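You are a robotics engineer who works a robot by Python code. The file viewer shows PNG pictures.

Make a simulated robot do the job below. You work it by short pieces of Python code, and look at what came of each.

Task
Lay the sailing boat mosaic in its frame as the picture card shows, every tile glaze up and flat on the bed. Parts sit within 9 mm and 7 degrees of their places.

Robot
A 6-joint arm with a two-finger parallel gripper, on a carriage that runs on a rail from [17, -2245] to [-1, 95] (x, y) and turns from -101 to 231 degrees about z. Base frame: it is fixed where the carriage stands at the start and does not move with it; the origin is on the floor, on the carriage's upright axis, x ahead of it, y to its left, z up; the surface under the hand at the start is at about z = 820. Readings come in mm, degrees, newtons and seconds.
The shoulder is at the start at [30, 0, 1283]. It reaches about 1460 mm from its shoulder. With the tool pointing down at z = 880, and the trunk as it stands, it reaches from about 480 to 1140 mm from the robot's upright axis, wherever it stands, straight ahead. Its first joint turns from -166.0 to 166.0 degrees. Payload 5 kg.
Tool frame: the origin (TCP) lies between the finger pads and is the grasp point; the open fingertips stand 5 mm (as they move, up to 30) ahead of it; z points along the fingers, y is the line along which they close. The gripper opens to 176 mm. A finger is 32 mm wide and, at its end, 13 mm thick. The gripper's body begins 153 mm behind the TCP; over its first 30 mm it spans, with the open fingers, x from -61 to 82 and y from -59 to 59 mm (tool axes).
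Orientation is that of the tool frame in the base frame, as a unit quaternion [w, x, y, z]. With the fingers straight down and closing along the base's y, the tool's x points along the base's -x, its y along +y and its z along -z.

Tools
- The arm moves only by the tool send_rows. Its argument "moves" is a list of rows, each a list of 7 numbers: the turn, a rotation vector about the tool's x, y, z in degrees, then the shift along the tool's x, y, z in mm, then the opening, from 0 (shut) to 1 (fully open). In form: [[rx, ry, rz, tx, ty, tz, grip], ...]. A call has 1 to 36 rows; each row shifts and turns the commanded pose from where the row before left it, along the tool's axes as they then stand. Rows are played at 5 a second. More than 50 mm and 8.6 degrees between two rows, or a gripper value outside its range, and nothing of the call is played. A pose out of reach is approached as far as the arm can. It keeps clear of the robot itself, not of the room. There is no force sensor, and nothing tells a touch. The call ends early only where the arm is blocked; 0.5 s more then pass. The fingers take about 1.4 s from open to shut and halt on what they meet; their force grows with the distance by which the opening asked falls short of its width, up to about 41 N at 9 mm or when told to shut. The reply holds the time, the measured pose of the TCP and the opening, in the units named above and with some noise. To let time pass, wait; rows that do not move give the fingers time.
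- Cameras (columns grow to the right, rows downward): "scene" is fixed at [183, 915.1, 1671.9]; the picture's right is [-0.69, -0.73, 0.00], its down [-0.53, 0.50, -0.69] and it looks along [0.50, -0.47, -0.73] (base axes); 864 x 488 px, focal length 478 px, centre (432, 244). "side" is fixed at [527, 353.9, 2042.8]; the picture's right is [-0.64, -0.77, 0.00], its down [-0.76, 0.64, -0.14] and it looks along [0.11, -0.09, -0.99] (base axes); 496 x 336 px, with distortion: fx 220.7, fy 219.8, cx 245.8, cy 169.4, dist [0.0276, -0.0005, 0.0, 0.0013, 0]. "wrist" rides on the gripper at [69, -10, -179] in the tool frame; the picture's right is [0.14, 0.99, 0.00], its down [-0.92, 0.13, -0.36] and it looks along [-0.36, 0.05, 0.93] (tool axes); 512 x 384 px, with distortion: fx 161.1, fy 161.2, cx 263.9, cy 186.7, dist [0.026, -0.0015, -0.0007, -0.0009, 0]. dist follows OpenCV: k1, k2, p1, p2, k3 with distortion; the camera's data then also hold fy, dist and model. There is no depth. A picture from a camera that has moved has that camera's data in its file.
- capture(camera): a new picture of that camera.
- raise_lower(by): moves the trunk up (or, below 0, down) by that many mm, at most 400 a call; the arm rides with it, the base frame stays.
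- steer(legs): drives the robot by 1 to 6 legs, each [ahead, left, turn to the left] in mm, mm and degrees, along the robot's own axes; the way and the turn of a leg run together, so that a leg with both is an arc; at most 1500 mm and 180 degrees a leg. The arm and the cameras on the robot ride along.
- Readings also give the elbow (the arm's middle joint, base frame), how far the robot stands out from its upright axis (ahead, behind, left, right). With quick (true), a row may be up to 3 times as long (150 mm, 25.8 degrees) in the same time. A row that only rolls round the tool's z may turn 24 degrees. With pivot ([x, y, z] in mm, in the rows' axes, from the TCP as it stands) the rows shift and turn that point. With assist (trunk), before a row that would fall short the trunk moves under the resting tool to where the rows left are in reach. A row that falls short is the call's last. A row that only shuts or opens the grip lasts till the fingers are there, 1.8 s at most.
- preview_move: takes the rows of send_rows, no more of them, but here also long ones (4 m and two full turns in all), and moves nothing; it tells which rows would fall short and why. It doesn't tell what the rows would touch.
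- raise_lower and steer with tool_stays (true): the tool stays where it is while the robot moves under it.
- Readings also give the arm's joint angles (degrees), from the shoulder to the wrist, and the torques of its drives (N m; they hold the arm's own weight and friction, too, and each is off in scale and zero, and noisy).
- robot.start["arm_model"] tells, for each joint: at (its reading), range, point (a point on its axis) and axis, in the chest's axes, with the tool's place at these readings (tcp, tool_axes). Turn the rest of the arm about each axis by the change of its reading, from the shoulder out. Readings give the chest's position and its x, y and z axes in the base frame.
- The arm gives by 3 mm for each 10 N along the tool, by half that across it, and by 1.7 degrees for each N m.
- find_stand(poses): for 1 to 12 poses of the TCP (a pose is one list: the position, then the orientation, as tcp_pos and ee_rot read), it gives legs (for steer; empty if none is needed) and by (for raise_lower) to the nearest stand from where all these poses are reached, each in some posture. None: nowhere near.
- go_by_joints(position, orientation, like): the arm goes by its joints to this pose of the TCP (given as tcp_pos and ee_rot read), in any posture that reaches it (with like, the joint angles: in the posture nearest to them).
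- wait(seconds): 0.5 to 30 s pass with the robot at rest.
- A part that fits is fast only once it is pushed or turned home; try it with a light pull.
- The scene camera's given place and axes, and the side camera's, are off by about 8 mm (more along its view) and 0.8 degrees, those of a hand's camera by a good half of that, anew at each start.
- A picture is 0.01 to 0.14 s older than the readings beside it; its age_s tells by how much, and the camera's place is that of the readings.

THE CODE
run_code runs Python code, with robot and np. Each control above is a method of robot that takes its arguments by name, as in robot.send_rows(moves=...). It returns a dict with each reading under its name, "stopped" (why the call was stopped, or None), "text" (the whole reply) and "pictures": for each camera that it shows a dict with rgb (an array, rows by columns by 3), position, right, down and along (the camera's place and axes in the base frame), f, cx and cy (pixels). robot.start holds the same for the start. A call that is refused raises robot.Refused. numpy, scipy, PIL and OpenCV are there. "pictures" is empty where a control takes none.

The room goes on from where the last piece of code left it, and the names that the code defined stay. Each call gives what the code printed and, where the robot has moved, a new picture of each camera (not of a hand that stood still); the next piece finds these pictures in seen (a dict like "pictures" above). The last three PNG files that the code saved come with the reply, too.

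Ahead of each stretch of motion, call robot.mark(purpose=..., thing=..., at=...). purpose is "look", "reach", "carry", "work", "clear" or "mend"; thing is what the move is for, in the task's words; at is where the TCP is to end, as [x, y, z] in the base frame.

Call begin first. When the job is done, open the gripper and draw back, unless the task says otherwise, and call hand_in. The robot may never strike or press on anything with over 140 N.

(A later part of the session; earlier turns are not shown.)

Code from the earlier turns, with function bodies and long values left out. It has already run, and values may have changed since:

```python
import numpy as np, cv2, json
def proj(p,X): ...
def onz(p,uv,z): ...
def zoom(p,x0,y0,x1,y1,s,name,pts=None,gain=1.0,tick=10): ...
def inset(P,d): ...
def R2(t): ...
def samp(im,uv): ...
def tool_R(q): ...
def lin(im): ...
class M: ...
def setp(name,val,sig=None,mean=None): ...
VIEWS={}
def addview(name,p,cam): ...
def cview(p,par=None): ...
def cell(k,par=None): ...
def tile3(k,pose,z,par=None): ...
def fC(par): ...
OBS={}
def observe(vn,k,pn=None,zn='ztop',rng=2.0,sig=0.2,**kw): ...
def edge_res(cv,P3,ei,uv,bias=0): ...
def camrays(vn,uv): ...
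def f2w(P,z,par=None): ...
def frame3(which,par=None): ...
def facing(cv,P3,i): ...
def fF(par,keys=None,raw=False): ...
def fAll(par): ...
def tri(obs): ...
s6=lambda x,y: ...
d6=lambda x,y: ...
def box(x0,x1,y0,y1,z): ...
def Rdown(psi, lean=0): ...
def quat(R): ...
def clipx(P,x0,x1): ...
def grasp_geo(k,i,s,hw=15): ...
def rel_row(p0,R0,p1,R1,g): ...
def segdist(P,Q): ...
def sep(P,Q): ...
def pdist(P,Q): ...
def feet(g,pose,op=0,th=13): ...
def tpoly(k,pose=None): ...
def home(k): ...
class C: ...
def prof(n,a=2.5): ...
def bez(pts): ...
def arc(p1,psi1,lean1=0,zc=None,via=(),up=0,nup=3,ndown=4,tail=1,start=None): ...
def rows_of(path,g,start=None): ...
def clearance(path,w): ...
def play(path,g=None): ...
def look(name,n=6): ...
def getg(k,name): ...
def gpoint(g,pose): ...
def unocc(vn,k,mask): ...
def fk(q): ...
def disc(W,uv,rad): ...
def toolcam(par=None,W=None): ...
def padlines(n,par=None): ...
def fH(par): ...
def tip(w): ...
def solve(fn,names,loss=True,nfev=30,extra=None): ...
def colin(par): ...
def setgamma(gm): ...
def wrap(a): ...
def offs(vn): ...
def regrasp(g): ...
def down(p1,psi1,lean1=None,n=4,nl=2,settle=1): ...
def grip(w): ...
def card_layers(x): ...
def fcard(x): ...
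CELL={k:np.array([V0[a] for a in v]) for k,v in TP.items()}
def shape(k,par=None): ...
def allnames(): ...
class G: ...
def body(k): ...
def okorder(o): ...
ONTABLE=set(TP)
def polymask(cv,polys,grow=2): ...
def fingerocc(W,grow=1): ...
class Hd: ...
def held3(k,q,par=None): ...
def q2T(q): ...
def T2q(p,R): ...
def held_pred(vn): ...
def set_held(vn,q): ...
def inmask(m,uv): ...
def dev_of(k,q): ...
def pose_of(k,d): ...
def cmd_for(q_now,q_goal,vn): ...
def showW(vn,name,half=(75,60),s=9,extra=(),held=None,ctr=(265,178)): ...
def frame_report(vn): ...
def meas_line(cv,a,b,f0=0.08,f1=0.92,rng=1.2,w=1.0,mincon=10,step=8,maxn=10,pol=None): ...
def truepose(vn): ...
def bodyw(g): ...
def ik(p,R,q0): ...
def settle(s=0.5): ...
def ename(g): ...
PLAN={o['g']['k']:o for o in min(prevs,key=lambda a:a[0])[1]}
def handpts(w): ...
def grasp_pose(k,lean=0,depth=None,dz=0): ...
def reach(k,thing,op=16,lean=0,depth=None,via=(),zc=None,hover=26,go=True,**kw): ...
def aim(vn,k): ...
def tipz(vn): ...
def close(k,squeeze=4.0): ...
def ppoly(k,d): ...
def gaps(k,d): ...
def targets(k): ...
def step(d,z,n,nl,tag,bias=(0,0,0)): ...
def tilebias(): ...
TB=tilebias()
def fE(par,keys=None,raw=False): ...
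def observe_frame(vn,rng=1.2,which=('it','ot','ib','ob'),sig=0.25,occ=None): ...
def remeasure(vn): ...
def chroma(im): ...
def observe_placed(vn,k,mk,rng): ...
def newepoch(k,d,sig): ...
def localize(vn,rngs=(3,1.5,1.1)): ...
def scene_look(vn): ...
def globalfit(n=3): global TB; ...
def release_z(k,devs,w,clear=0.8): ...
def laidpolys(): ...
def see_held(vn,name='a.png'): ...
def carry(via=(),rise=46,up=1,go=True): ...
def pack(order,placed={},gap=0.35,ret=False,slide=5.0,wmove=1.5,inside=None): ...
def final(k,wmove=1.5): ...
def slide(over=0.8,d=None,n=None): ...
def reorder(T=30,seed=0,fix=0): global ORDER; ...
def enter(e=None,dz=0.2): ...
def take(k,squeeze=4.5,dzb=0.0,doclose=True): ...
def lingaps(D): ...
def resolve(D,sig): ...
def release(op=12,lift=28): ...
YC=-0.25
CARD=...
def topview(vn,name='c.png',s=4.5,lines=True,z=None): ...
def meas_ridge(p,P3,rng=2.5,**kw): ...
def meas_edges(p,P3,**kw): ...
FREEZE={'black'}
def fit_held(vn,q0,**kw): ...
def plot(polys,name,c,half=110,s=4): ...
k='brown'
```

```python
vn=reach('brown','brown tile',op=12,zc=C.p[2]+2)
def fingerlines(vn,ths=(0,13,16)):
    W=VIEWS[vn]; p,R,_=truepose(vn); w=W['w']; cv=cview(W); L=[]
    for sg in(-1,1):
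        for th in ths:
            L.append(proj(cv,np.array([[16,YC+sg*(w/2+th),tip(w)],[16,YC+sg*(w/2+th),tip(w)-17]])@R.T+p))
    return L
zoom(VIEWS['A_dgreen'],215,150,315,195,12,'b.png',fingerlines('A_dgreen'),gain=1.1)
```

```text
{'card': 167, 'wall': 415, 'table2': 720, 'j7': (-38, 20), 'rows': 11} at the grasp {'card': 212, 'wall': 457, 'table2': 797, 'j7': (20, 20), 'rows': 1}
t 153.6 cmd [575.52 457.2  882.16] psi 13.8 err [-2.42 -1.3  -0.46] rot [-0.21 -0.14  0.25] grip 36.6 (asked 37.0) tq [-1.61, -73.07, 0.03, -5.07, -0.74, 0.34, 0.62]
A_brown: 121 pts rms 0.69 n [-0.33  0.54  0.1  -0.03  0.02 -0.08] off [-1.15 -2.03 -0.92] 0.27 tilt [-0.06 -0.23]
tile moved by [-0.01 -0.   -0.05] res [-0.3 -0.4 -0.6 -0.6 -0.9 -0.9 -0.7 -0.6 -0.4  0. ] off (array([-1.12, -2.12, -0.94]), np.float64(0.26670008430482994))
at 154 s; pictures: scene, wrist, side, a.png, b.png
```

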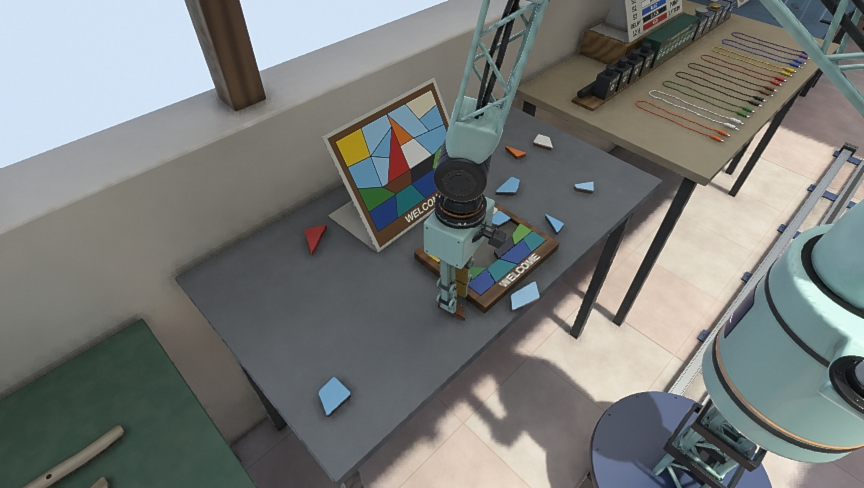

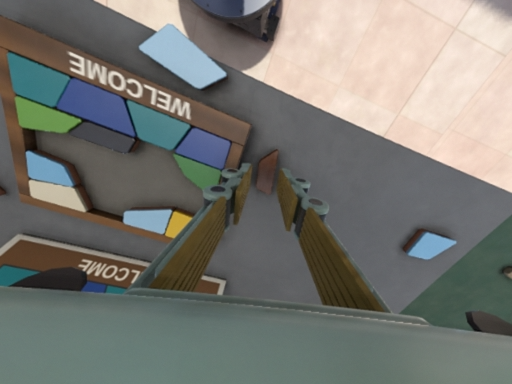

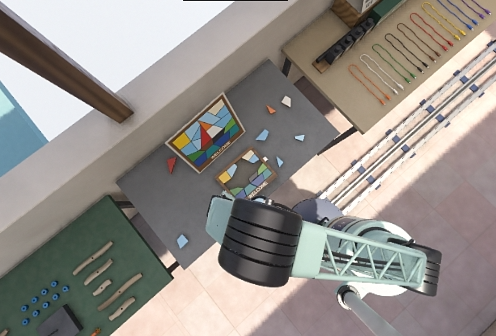

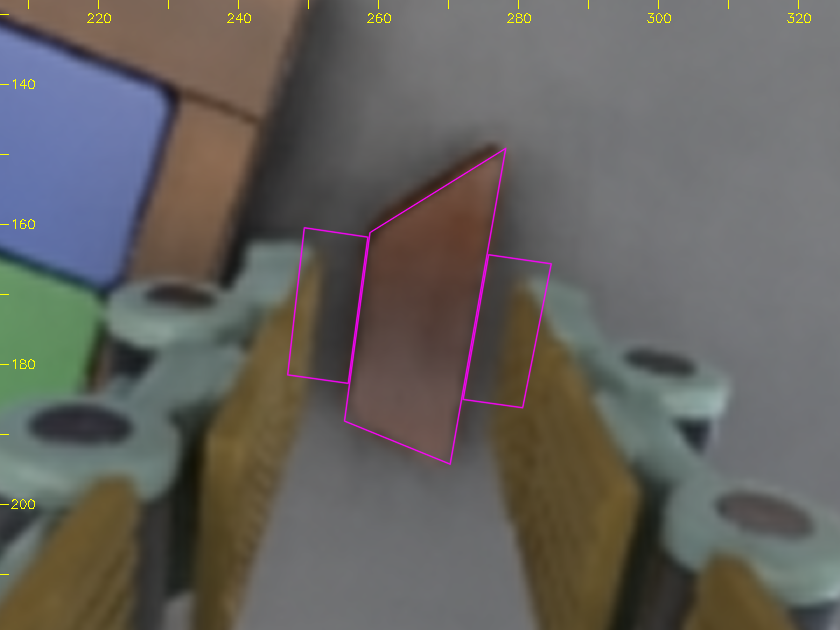

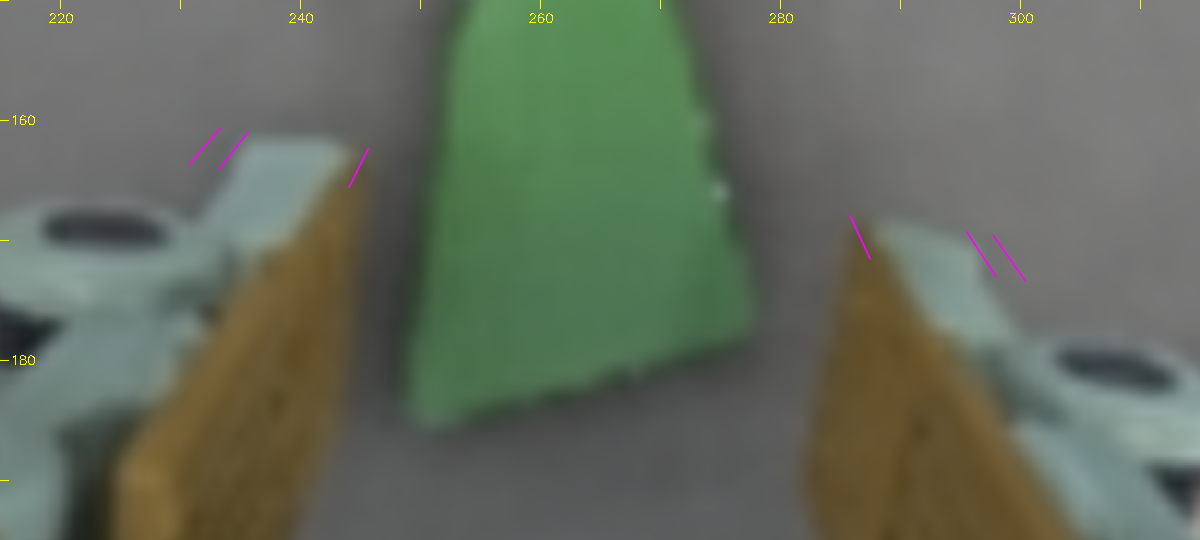

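```python
print(TB); take('brown')
```

```text
{'yellow': 0.14578571118580452, 'skyTL': 0.1693959496825732, 'skytri': 0.046798991469605936, 'skyslim': 0.14154126033856668, 'skyL': 0.09981474545488651, 'red': 0.17780679740867691, 'orange': 0.15351436701160137, 'white': 0.2451078672911562, 'skypar': 0.15610074675259522, 'cream': 0.23548686953361803, 'skyR': 0.11463790286566629, 'skypent': 0.1409412751298892, 'lgreen': -0.009648226706976792, 'dgreen': -0.09757088421969308, 'brown': -0.37024480363676987, 'black': 0.0, 'navyL': -0.40820920539442485, 'tealM': -0.23395488793548994, 'navyM': -0.2111262726518951, 'tealR': -0.16372064225135702}
t 154.7 cmd [576.63 459.31 857.1 ] psi 13.5 err [-1.23 -1.31 -2.1 ] rot [-0.2  -0.25 -0.02] grip 36.6 (asked 37.0) tq [-0.78, -75.55, 0.02, -3.48, -0.5, 0.28, 0.46]
B_brown: 106 pts rms 0.67 n [ 0.7  -0.84  0.11 -0.04 -0.02  0.04] off [-0.91 -1.81 -2.14] 0.09 tilt [-0.07 -0.18]
at the grasp: error (tool axes) [-0.2  0.3  1.2] yaw -0.17 depth 5.7
t 155.5 cmd [576.63 459.31 857.1 ] psi 13.5 err [-1.23 -1.31 -2.1 ] rot [-0.2  -0.25 -0.02] grip 25.1 (asked 19.5) tq [-0.16, -75.48, -0.66, -3.69, -0.48, 0.27, 0.44]
width model 25.0 read 25.1
shifted by [-3.52 -0.73 -0.18] held 10 pts, edges [-0.05, None, None, None] bias [-0.13  0.13] rms 0.18 pad [-0. -0.] depth 5.57
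at 156 s; pictures: scene, wrist, side, a.png
```

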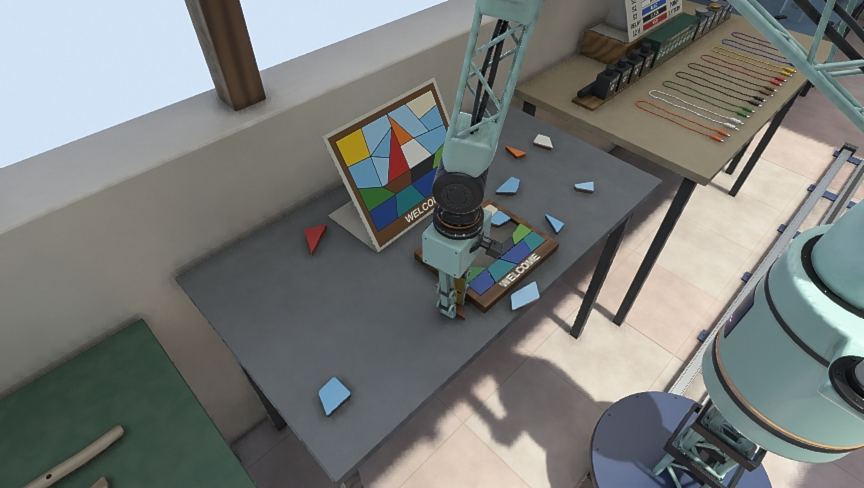

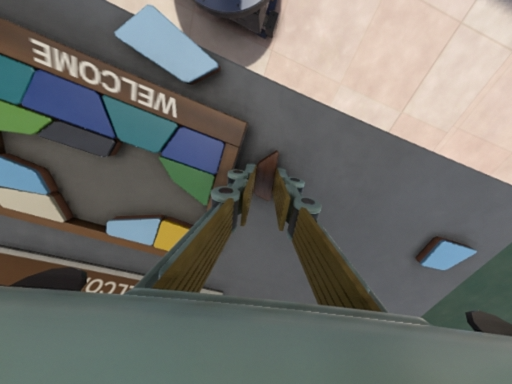

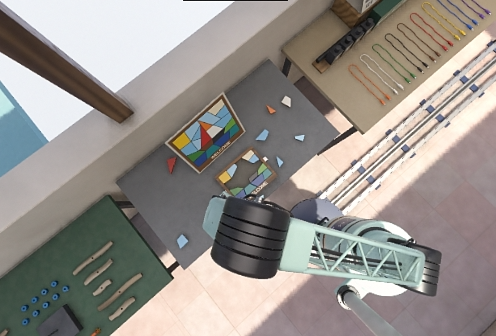

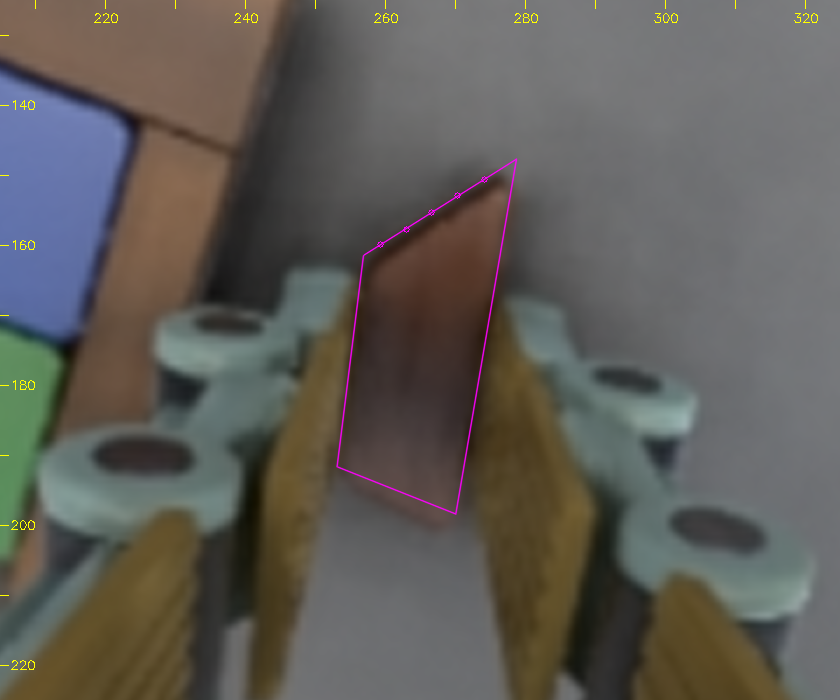

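```python
k='brown'; vn='G_brown'; p,R,_=truepose(vn)
q=np.r_[M.par['t_'+k],M.par['ztop'][0],0,0]; q[2]=Hd.q[2]
dy=(np.r_[Hd.q[:2]-q[:2],0])@R[:,1]; q[:2]+=dy*R[:2,1]; print(dy,q-np.r_[M.par['t_'+k],M.par['ztop'][0],0,0])
cv=cview(VIEWS[vn])
zoom(VIEWS[vn],240,142,295,208,14,'a.png',[proj(cv,held3(k,q)),proj(cv,held3(k,q)-[0,0,12])[:2]],gain=1.6)
# profiles across the two free ends
P=held3(k,q)
for i in (0,2):
    a,b=P[i],P[(i+1)%4]; e=(b-a)/np.linalg.norm(b-a); nn=np.array([e[1],-e[0],0]); ts=np.arange(-4,5.1,0.5)
    X=a+np.linspace(.25,.75,12)[:,None,None]*(b-a)+ts[None,:,None]*nn
    pr=samp(cv['img'],proj(cv,X)).mean(0); print(i,CELL[k][i],CELL[k][(i+1)%4]); print(np.c_[ts,pr,pr[:,0]-pr[:,2]].round(1).T)
```

```text
0.1095055033306121 [-0.03  0.11 -0.18  0.    0.    0.  ]
0 [-72. -22.] [-50. -48.]
[[-4.  -3.5 -3.  -2.5 -2.  -1.5 -1.  -0.5  0.   0.5  1.   1.5  2.   2.5  3.   3.5  4.   4.5  5. ]
 [77.  77.8 78.5 79.1 79.2 78.3 75.7 70.5 62.9 54.9 48.4 45.2 47.1 50.9 54.8 57.4 58.8 59.3 60.1]
 [53.1 53.9 54.6 55.2 55.5 55.  53.1 49.  43.  37.  32.8 32.2 36.7 43.  48.9 53.2 55.9 57.4 58.7]
 [42.7 43.5 44.3 44.9 45.3 45.  43.3 39.7 34.4 29.2 26.1 26.6 32.1 39.4 46.2 51.2 54.4 56.2 57.7]
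 [34.3 34.3 34.3 34.1 33.8 33.3 32.3 30.8 28.5 25.7 22.3 18.6 15.  11.6  8.6  6.2  4.4  3.1  2.3]]
2 [ -7.2 -48. ] [  0. -22.]
[[-4.  -3.5 -3.  -2.5 -2.  -1.5 -1.  -0.5  0.   0.5  1.   1.5  2.   2.5  3.   3.5  4.   4.5  5. ]
 [73.2 73.5 73.6 73.2 72.2 70.7 68.8 66.8 65.3 64.6 64.9 65.5 66.2 67.  67.6 68.4 69.  69.7 70.3]
 [59.3 59.4 59.4 59.1 58.6 57.8 56.8 56.  55.9 56.8 58.6 60.8 62.8 64.6 66.2 67.5 68.7 69.6 70.5]
 [56.4 56.5 56.5 56.2 55.7 55.  54.1 53.6 53.8 55.  57.2 59.7 62.1 64.3 66.1 67.7 68.9 70.  71. ]
 [16.8 17.  17.1 17.  16.5 15.7 14.6 13.2 11.5  9.6  7.6  5.8  4.1  2.7  1.5  0.7  0.1 -0.3 -0.6]]
at 156 s; pictures: a.png
```

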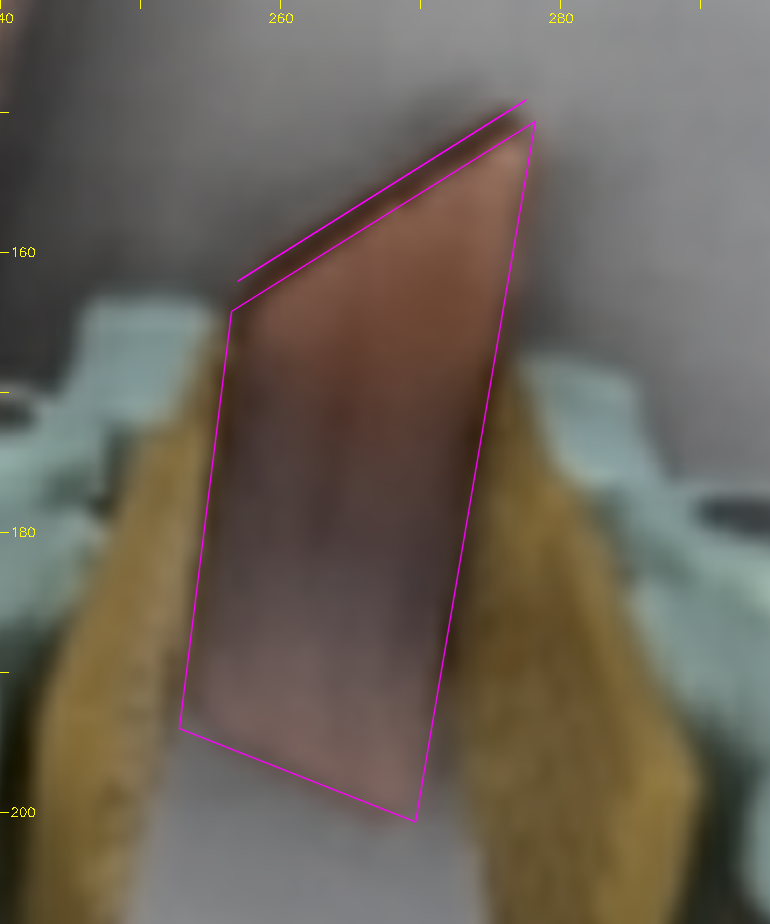

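```python
set_held('G_brown',q); Hd.q=q; FREEZE.add('brown'); carry(rise=42,up=2)
```

```text
entry clearances {'brown': 2.7, 'skypar': 2.8, 'orange': 2.2, 'skypent': 1.8, 'white': 2.2, 'red': 2.8, 'skytri': 2.8, 'skyslim': 2.8, 'skyL': 2.1}
final [ 0.  -1.1 -0. ] {'tealM': 0.7, 'navyL': 3.4, 'navyM': 0.4, 'black': 0.2, 'dgreen': 0.4} entry [-1.2  3.9  0. ] {'tealM': 5.7, 'navyL': 6.1, 'navyM': 5.4, 'black': 2.7, 'dgreen': 2.7} pushes {'black': [0.0, -0.6, -0.1]}
release z 850.6738751507918
{'card': 177, 'wall': 425, 'table2': 680, 'j7': (20, 111), 'rows': 19}
t 159.4 cmd [609.29 313.27 885.28] psi -89.7 err [-1.39 -0.07 -1.38] rot [-0.24 -0.08  0.23] grip 25.1 (asked 19.5) tq [-0.25, -71.26, -0.94, -4.27, -0.28, 0.2, 0.34]
H_brown: 86 pts rms 0.99 n [-0.43 -1.56 -1.41  0.01  0.07  0.13] off [-0.57  0.59 -1.16] 0.25 tilt [-0.38 -0.23]
  slip [0. 0. 0.] frozen
  dev [-2.48  4.26  0.09] gaps {'tealM': 6.1, 'navyL': 5.9, 'navyM': 6.0, 'black': 4.0, 'dgreen': 2.0} top z 860.45 release z 850.67
at 159 s; pictures: scene, wrist, side, a.png
```

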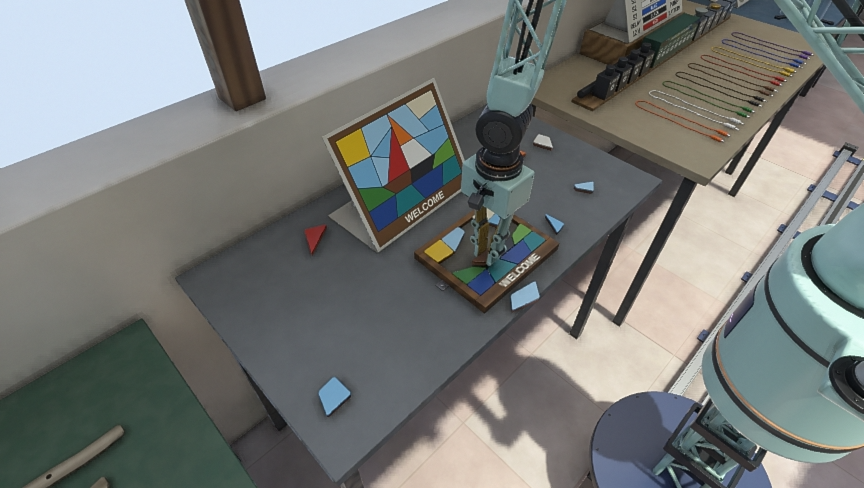

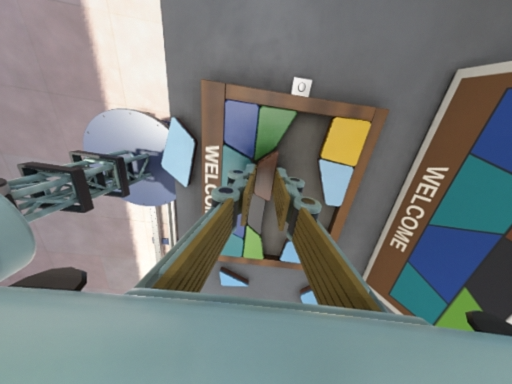

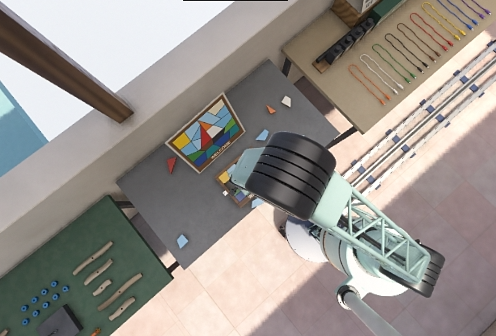

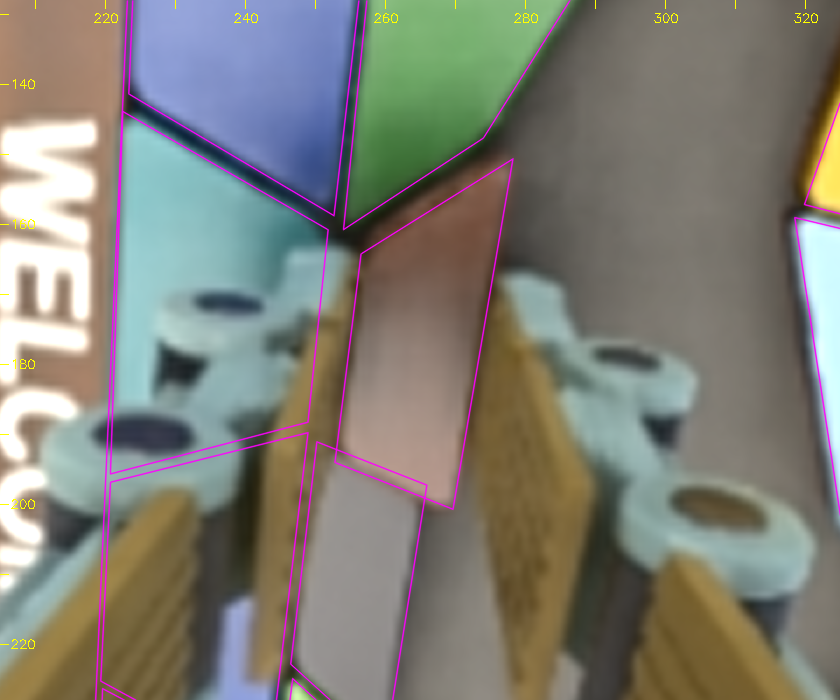

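```python
enter([-1.2,4.8,0])
```

```text
step [-0.01 -0.93 -9.8 ] -0.16
t 160.3 cmd [609.28 312.34 875.48] psi -89.8 err [-2.58  0.86 -0.28] rot [-0.16 -0.16  0.48] grip 25.1 (asked 19.5) tq [-0.16, -68.75, -0.07, -4.0, -2.7, 0.01, 2.34]
I_brown: 89 pts rms 1.96 n [-0.79 -0.74  0.24 -0.14  0.03  0.21] off [ 0.07  1.13 -0.6 ] 0.46 tilt [-0.37 -0.18]
  slip [0. 0. 0.] frozen
  dev [-2.09  4.89  0.11] gaps {'tealM': 6.8, 'navyL': 6.6, 'navyM': 6.6, 'black': 3.8, 'dgreen': 2.8} top z 851.2 release z 850.67
missed by [-0.89  0.09  0.11] 0.33
at 160 s; pictures: scene, wrist, side, a.png
```

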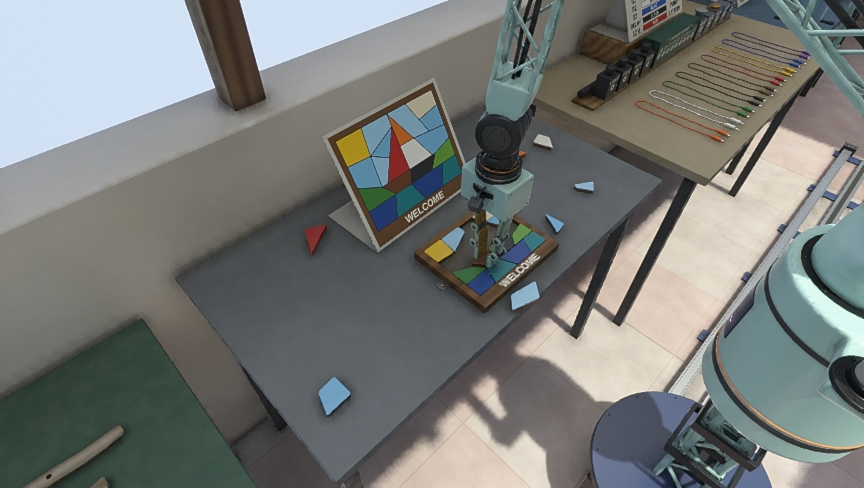

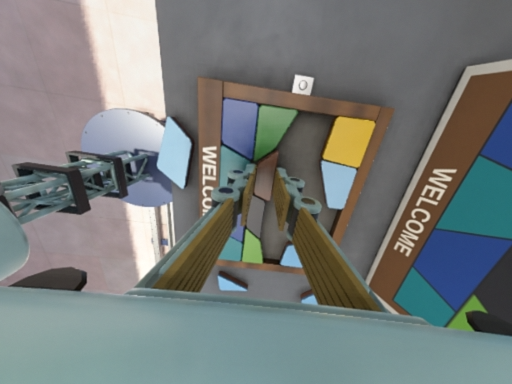

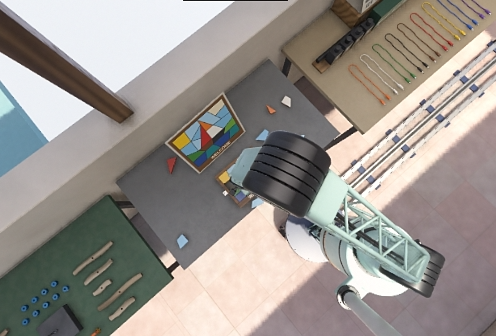

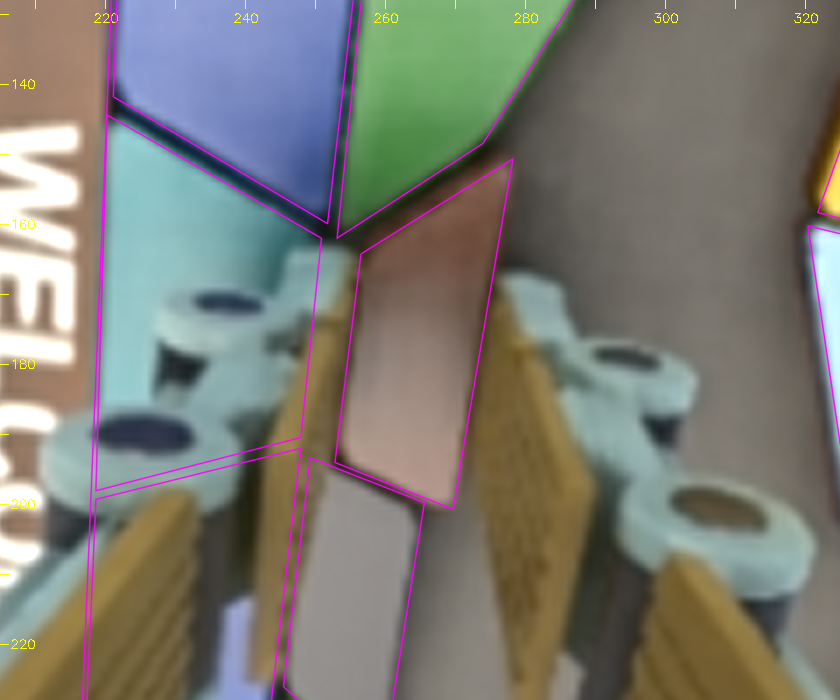

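```python
print(C.r['joint angles']); slide(over=0.9)
```

```text
[-21.1, 49.6, 0.0, 124.2, -2.1, 6.3, 112.5]
entry clearances {'skypar': 2.8, 'orange': 2.2, 'skypent': 1.8, 'white': 2.2, 'red': 2.8, 'skytri': 2.8, 'skyslim': 2.8, 'skyL': 2.1}
final [-0.   -1.19 -0.  ] {'tealM': 0.6, 'navyL': 3.3, 'navyM': 0.4, 'black': 0.2, 'dgreen': 0.4} pushes {'black': [0.0, -0.7, -0.1]}
step [-6.91 -2.43 -0.13] -0.21
t 161.4 cmd [602.37 309.92 875.35] psi -90.0 err [-1.67  0.98 -1.05] rot [-0.08  0.08  0.2 ] grip 25.1 (asked 19.5) tq [-1.98, -70.12, 0.28, -3.45, 0.35, 0.11, 0.13]
J_brown: 90 pts rms 1.86 n [ 0.94 -0.99 -0.72  0.02  0.03  0.06] off [ 0.5   0.54 -0.29] 0.10 tilt [-0.3   0.02]
  slip [0. 0. 0.] frozen
  dev [ 0.89 -1.59 -0.19] gaps {'tealM': 0.1, 'navyL': 3.8, 'navyM': -0.2, 'black': -0.9, 'dgreen': 0.8} top z 851.38 release z 850.67
missed by [ 0.6   0.45 -0.19] 0.31
at 161 s; pictures: scene, wrist, side, a.png
```

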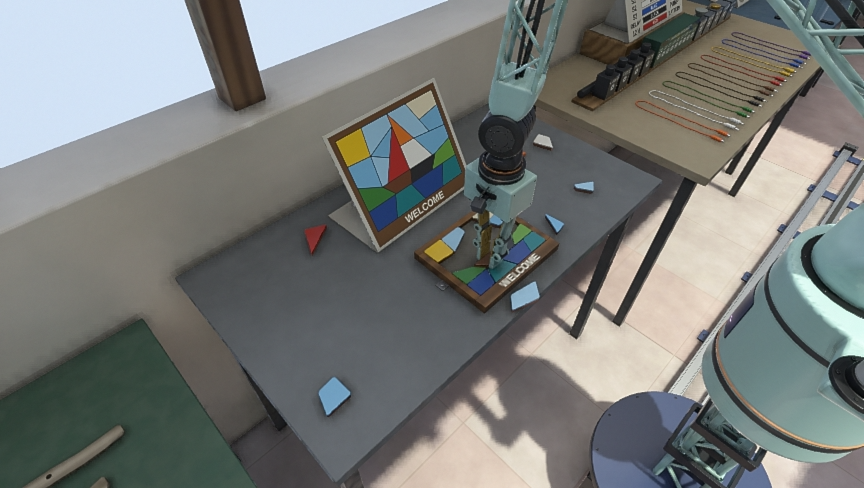

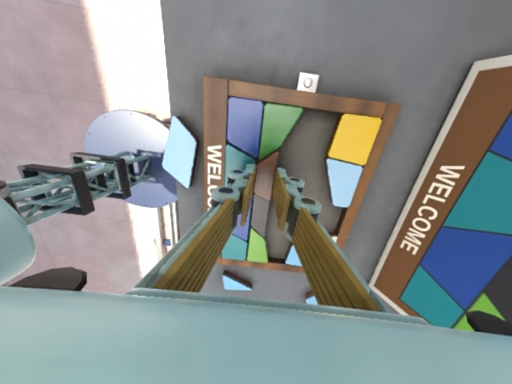

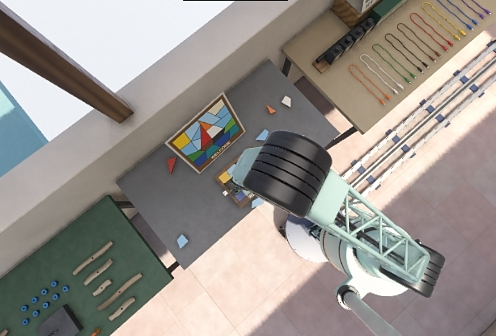

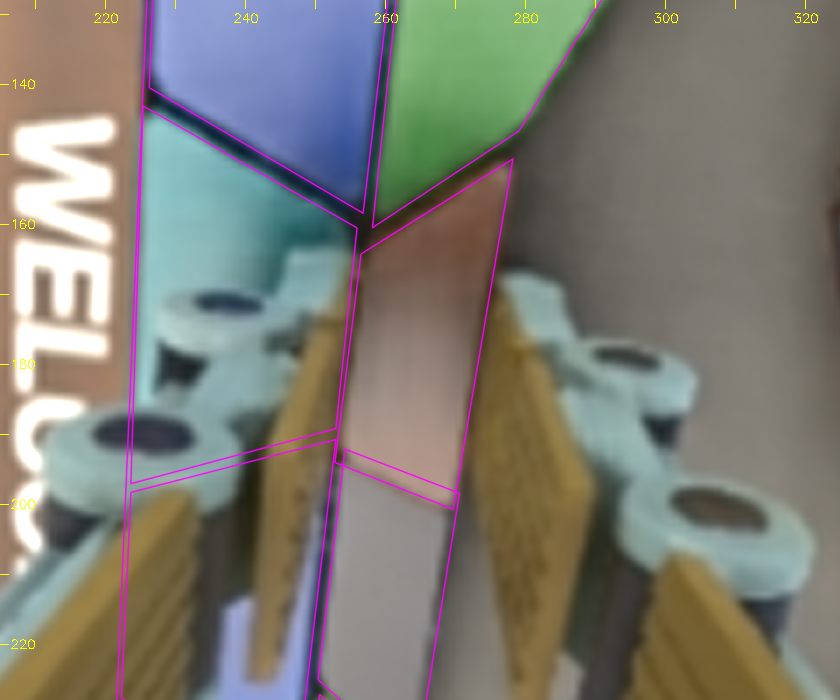

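```python
release()
for a in [a for a in OBS if a[0]=='R_brown']: print(a,fE(M.par,[a],raw=True)[0].round(1))
```

```text
t 163.4 cmd [602.37 309.92 903.35] psi -90.0 err [-0.77  0.18 -1.55] rot [0.   0.   0.04] grip 37.2 (asked 37.1) tq [0.11, -68.31, 0.17, -4.07, -0.41, 0.07, 0.32]
R_brown: 99 pts rms 0.72 n [-0.05 -0.51 -1.52 -0.    0.    0.04] off [ 0.38  1.2  -1.45] 0.13 tilt [-0.21 -0.17]
  laid tiles changed {'black': [-0.0, 0.0, 0.3], 'brown': [-0.0, -0.5, 0.1]}
brown lies at [ 0.82 -2.03 -0.06] {'tealM': -0.3, 'navyL': 3.4, 'navyM': -0.4, 'black': -0.1, 'dgreen': 0.5}
('R_brown', 'skytri') [0.2 0.1 0.1 0.2 0.1 0.1 0.2 0.1 0.1 0.3 0. ]
('R_brown', 'skypar') [ 0.1  0.1 -0.1 -0.2  0.3  0.2  0.3  0.2  0.3  0.5  0.4  0.3  0.5  0.3  0.3  0.3  0.2]
('R_brown', 'lgreen') [ 0.1 -0.  -0.2 -0.2]
('R_brown', 'yellow') [0.2 0.3 0.1 0.3 0.2]
('R_brown', 'skyTL') [0.  0.1 0.1]
('R_brown', 'black') [ 0.1  0.2  0.1  0.  -0.3 -0.1 -0. ]
('R_brown', 'dgreen') [ 0.1 -0.2 -0.2 -0.1 -0.1]
('R_brown', 'brown') [-0.3 -0.6 -0.5 -0.5 -0.4]
at 163 s; pictures: scene, wrist, side, b.png
```

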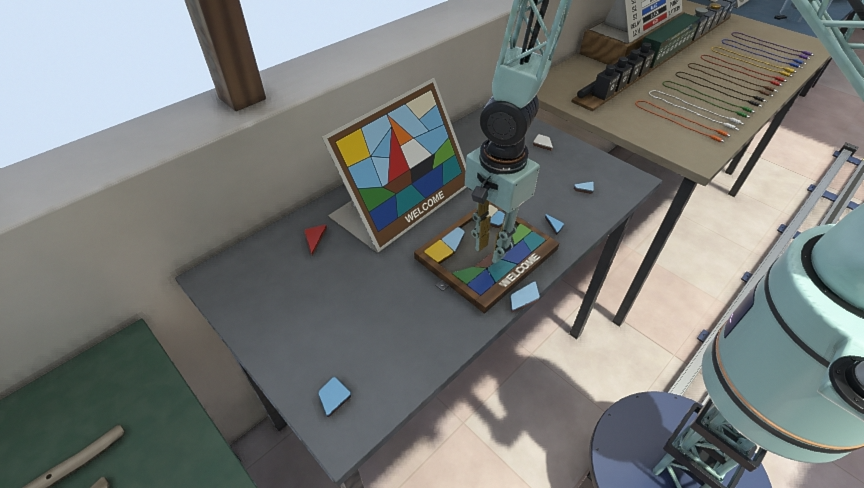

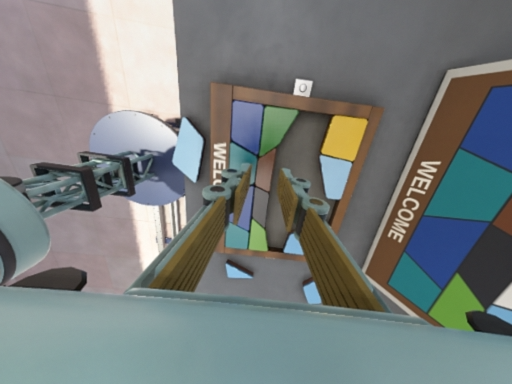

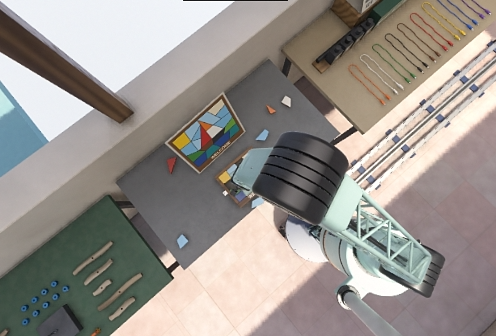

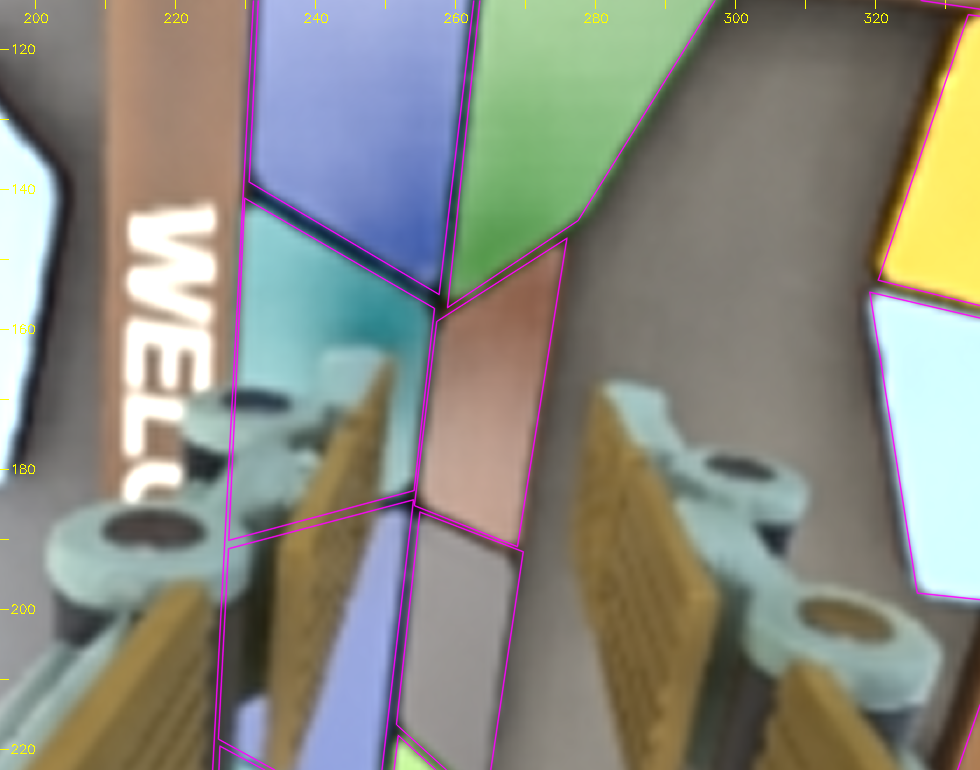

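```python
k='skypar'; E=[]
for vn,rows,x0,x1 in (('R_brown',range(20,105,12),165,190),('R_dgreen',range(150,290,20),345,375)):
    W=VIEWS[vn]; cv=cview(W); L=cv['img'].mean(-1)
    for r_ in rows:
        pr=abs(np.diff(L[r_,x0:x1])); j=np.argmax(pr); E.append(onz(cv,np.array([[x0+j+.5,r_]]),819.4)[0])
E=np.array(E); print(E[:,:2].round(1).T)
g0=PLAN[k]['g']; g=grasp_geo(k,0,-23.5); g.update({a:g0[a] for a in g0 if a not in g}); print(g)
FOp=frame3('ot')[:,:2]
for op in (0,3,4): print(op,[round(float(pdist(F,FOp)),1) for F in feet(g,M.par['t_'+k],op=op)])
plot([(tile3(k,M.par['t_'+k],0),'blue'),(frame3('ot'),'brown'),(E,'black')]+[(F,'red') for F in feet(g,M.par['t_'+k],op=3)],'c.png',M.par['t_'+k])
```

```text
[[469.7 470.  470.2 470.5 469.5 469.8 470.1 470.5 470.4 469.7 470.7 470.2 469.7 469.3 458.8]
 [473.3 462.4 451.  439.  426.2 412.9 398.9 384.1 399.2 433.2 470.3 511.6 557.3 608.  667. ]]
{'k': 'skypar', 'i': 0, 's': -23.5, 'an': np.float64(-60.26477583755476), 'w': np.float64(39.88198101623928), 'cen': array([-10.26,  21.2 ]), 'marg': np.float64(14.92182452077644), 'wedge': 0, 'par': np.False_, 'xc': np.float64(-23.42182452077644), 'ab': (-38.5, -8.5), 'full': np.float64(39.88198101623928), 'off': np.float64(21.193881245941043), 'q': np.float64(3.261835626217687), 'wb': np.float64(40.64879326491755)}
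0 [6.4, 58.3]
3 [3.4, 58.3]
4 [2.5, 58.3]
at 163 s; pictures: c.png
```

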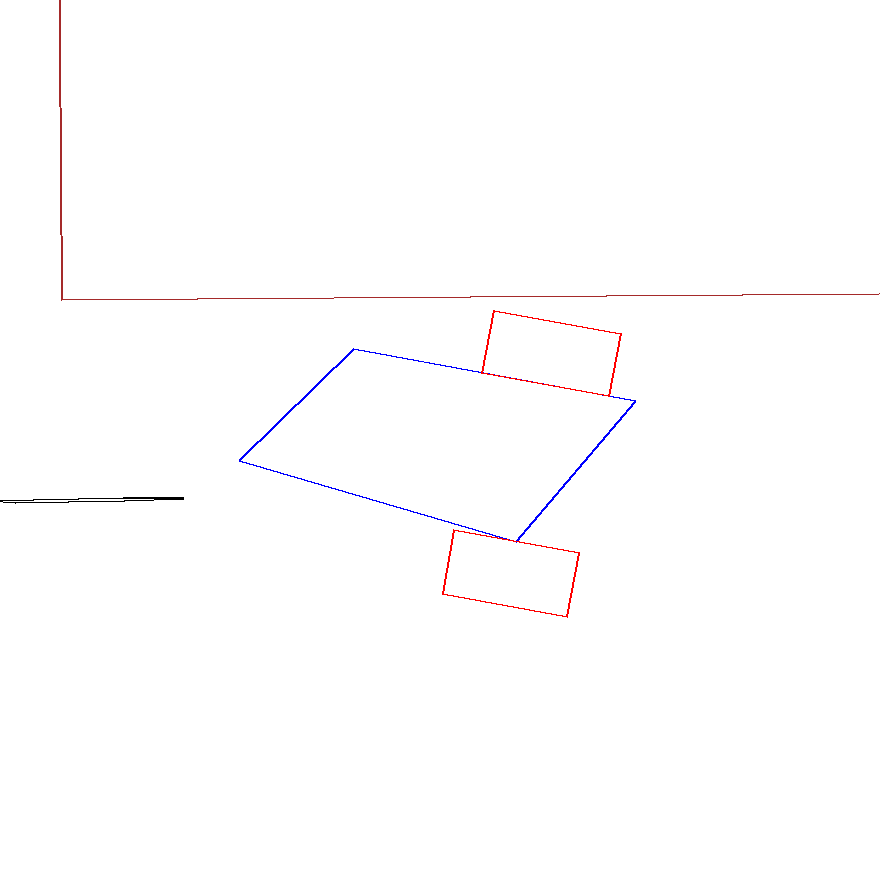

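```python
g=grasp_geo(k,0,-29); g.update({a:g0[a] for a in g0 if a not in g}); print(g['marg'],g['ab'],g['xc'])
print([round(float(pdist(F,FOp)),1) for F in feet(g,M.par['t_'+k])])
nrm=R2(np.radians(g['an']))@np.array([0,1.]); g['cen']=g['cen']+0.9*nrm; PLAN[k]['g']=g
pa=reach(k,'sky-blue tile',op=9,zc=C.p[2]+1,go=False,hover=24)
rows=rows_of(pa+down(pa[-1][0]-[0,0,24],pa[-1][1])[:0],np.full(len(pa),0.28))
r=robot.preview_move(moves=rows); print(r['text'])
print([ (l[0].round(0).tolist(),round(l[1]),l[8]) for l in C.log[-12:]])
```

```text
9.42182452077644 (-44, -14) -23.42182452077644
[7.4, 59.4]
{'card': 183, 'wall': 442, 'table2': 656, 'j7': (111, 125), 'rows': 8} at the grasp {'card': 287, 'wall': 556, 'table2': 649, 'j7': (125, 125), 'rows': 1}
every row is in reach
[([855.0, 42.0, 859.0], 19, [3.4, 57.8, 0.0, 95.6, 0.1, 26.5, -22.6]), ([611.0, 384.0, 887.0], 66, [-26.8, 49.3, 0.0, 120.3, 0.5, 10.6, -39.5]), ([611.0, 385.0, 876.0], 66, [-26.9, 50.2, 0.0, 120.3, 0.6, 9.7, -40.0]), ([610.0, 387.0, 876.0], 66, [-27.1, 50.2, 0.0, 120.1, 0.0, 9.9, -39.2]), ([610.0, 387.0, 904.0], 66, [-27.0, 47.5, 0.0, 120.7, 0.7, 11.5, -40.0]), ([576.0, 457.0, 882.0], 14, [-33.9, 49.8, 0.0, 119.7, -1.3, 10.5, 21.2]), ([577.0, 459.0, 857.0], 13, [-34.0, 52.2, 0.0, 119.0, -1.4, 8.7, 21.8]), ([577.0, 459.0, 857.0], 13, [-34.0, 52.2, 0.0, 119.1, -1.3, 8.7, 21.7]), ([609.0, 313.0, 885.0], -90, [-21.2, 48.7, 0.0, 124.3, -2.4, 7.0, 113.0]), ([609.0, 312.0, 875.0], -90, [-21.1, 49.6, 0.0, 124.2, -2.1, 6.3, 112.5]), ([602.0, 310.0, 875.0], -90, [-21.0, 49.4, 0.0, 124.9, -1.2, 5.8, 112.2]), ([602.0, 310.0, 903.0], -90, [-21.0, 46.9, 0.0, 125.4, -0.9, 7.8, 111.9])]
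at 163 s; pictures: scene, wrist, side
```

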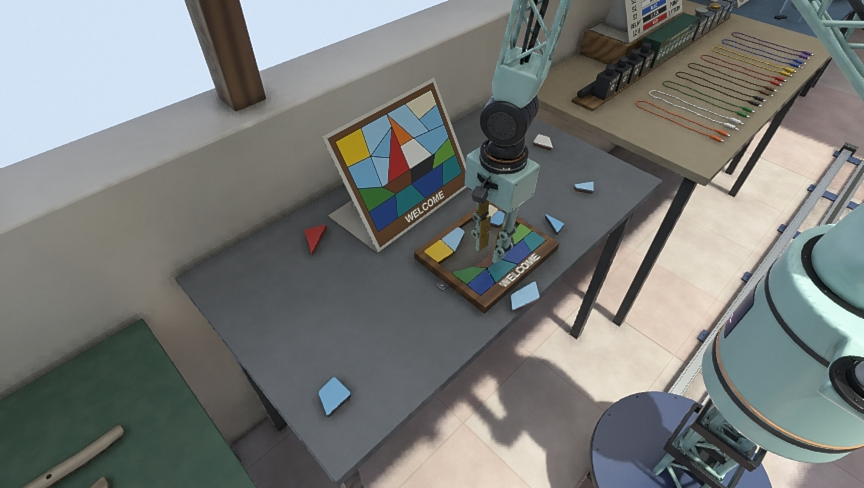

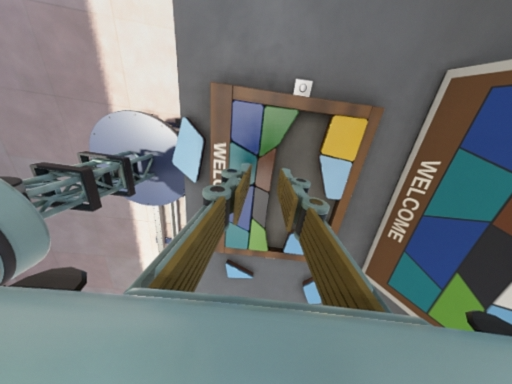

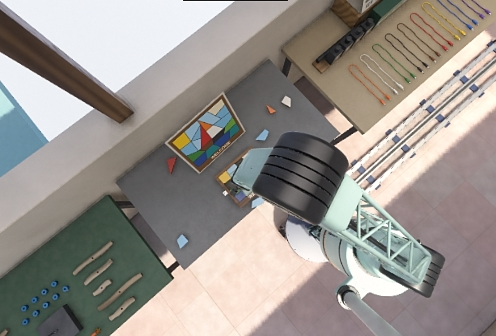

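```python
vn=reach(k,'sky-blue tile',op=9,zc=C.p[2]+1,hover=24)
def slot(vn):
    p,R,_=truepose(vn); w=VIEWS[vn]['w']; out=[]; T=tile3(k,M.par['t_'+k],0)[:,:2]
    for sg in(-1,1):
        F=(np.array([[x,YC+sg*(w/2+y),tip(w)] for x,y in((-16,0),(16,0),(16,13),(-16,13))])@R.T+p)
        out.append((round(float(pdist(F[:,:2],T)),1),round(float(pdist(F[:,:2],frame3('ot')[:,:2])),1),round(F[:,2].min(),1)))
    print('finger: to tile, to frame, tip z',out)
slot(vn); print(C.r['joint angles'])
```

```text
{'card': 183, 'wall': 442, 'table2': 656, 'j7': (111, 125), 'rows': 8} at the grasp {'card': 287, 'wall': 556, 'table2': 649, 'j7': (125, 125), 'rows': 1}
t 165.3 cmd [477.4  292.01 880.89] psi -100.5 err [-3.7  -0.41 -0.39] rot [0.   0.   0.14] grip 49.1 (asked 49.6) tq [-0.48, -62.78, -0.4, 2.06, -0.35, 0.07, 0.43]
A_skypar: 119 pts rms 0.66 n [ 1.6  -0.26 -0.32 -0.14 -0.13 -0.02] off [-1.96 -1.17  0.05] 0.18 tilt [-0.28  0.01]
tile moved by [-0.04  0.06 -0.04] res [ 0.   0.2  0.1  0.1 -0.   0.3  0.4  0.2  0.3 -0.1  0.1 -0.1 -0.4 -0.3  0.2  0.1  0.1  0.   0.1] off (array([-1.92, -1.2 ,  0.23]), np.float64(0.18202621104160244))
finger: to tile, to frame, tip z [(7.4, 67.0, np.float64(851.0)), (1.8, 6.0, np.float64(850.9))]
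[-24.2, 47.9, 0.0, 140.6, 0.8, -8.6, 123.8]
at 165 s; pictures: scene, wrist, side, a.png
```

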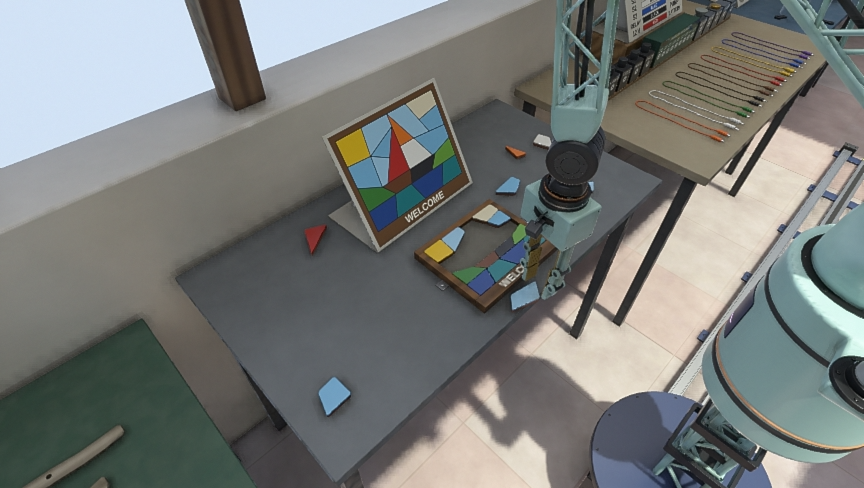

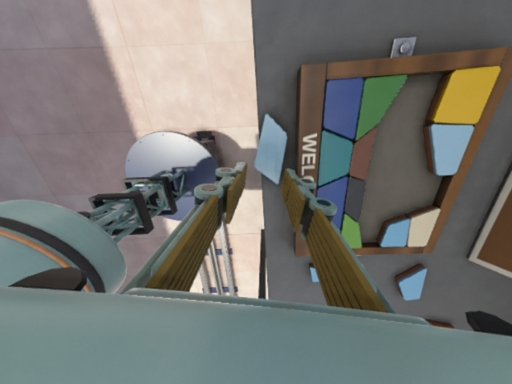

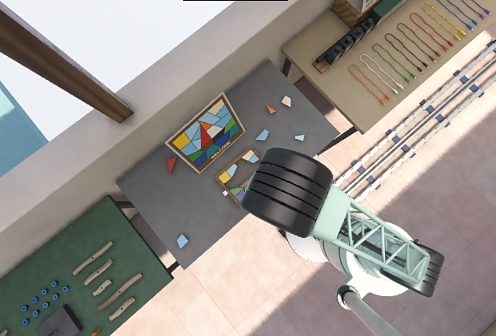

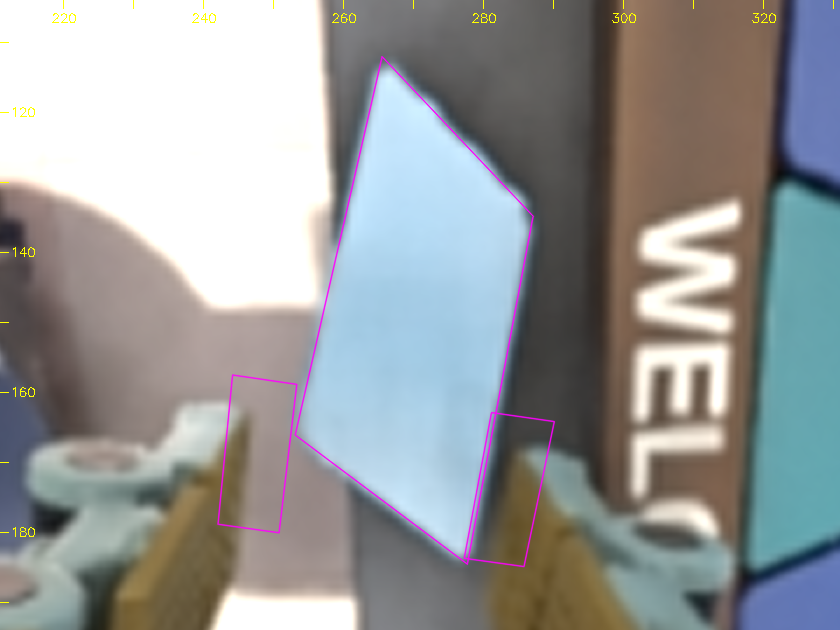

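```python
dp,dps,_=offs(vn); p1,ps=grasp_pose(k,0,C.depth)
robot.mark(purpose='reach',thing=C.thing,at=p1.round().tolist())
play(down(p1+[1.4,0.9,8.6],ps-dps,n=3,nl=2)); vn='A_'+k; look(vn); aim(vn,k); slot(vn)
```

```text
t 166.1 cmd [478.75 292.98 865.49] psi -100.8 err [-2.15  1.12 -0.89] rot [-0.07  0.09  0.37] grip 49.1 (asked 49.6) tq [-0.24, -65.9, 0.31, 1.75, -0.24, 0.3, 0.33]
A_skypar: 114 pts rms 0.69 n [ 0.59 -0.53 -0.95 -0.11 -0.22  0.02] off [-0.9   0.59 -0.94] 0.41 tilt [-0.3   0.08]
tile moved by [-0.  0. -0.] res [-0.   0.1  0.2  0.2  0.1  0.3  0.2  0.1  0.1  0.2  0.1 -0.   0.8  0.2 -0.9 -0.3  0.1  0.2  0.   0.1] off (array([-0.87,  0.54, -0.78]), np.float64(0.41799395752701685))
finger: to tile, to frame, tip z [(5.5, 64.6, np.float64(834.6)), (3.7, 3.6, np.float64(834.5))]
at 166 s; pictures: scene, wrist, side, a.png
```

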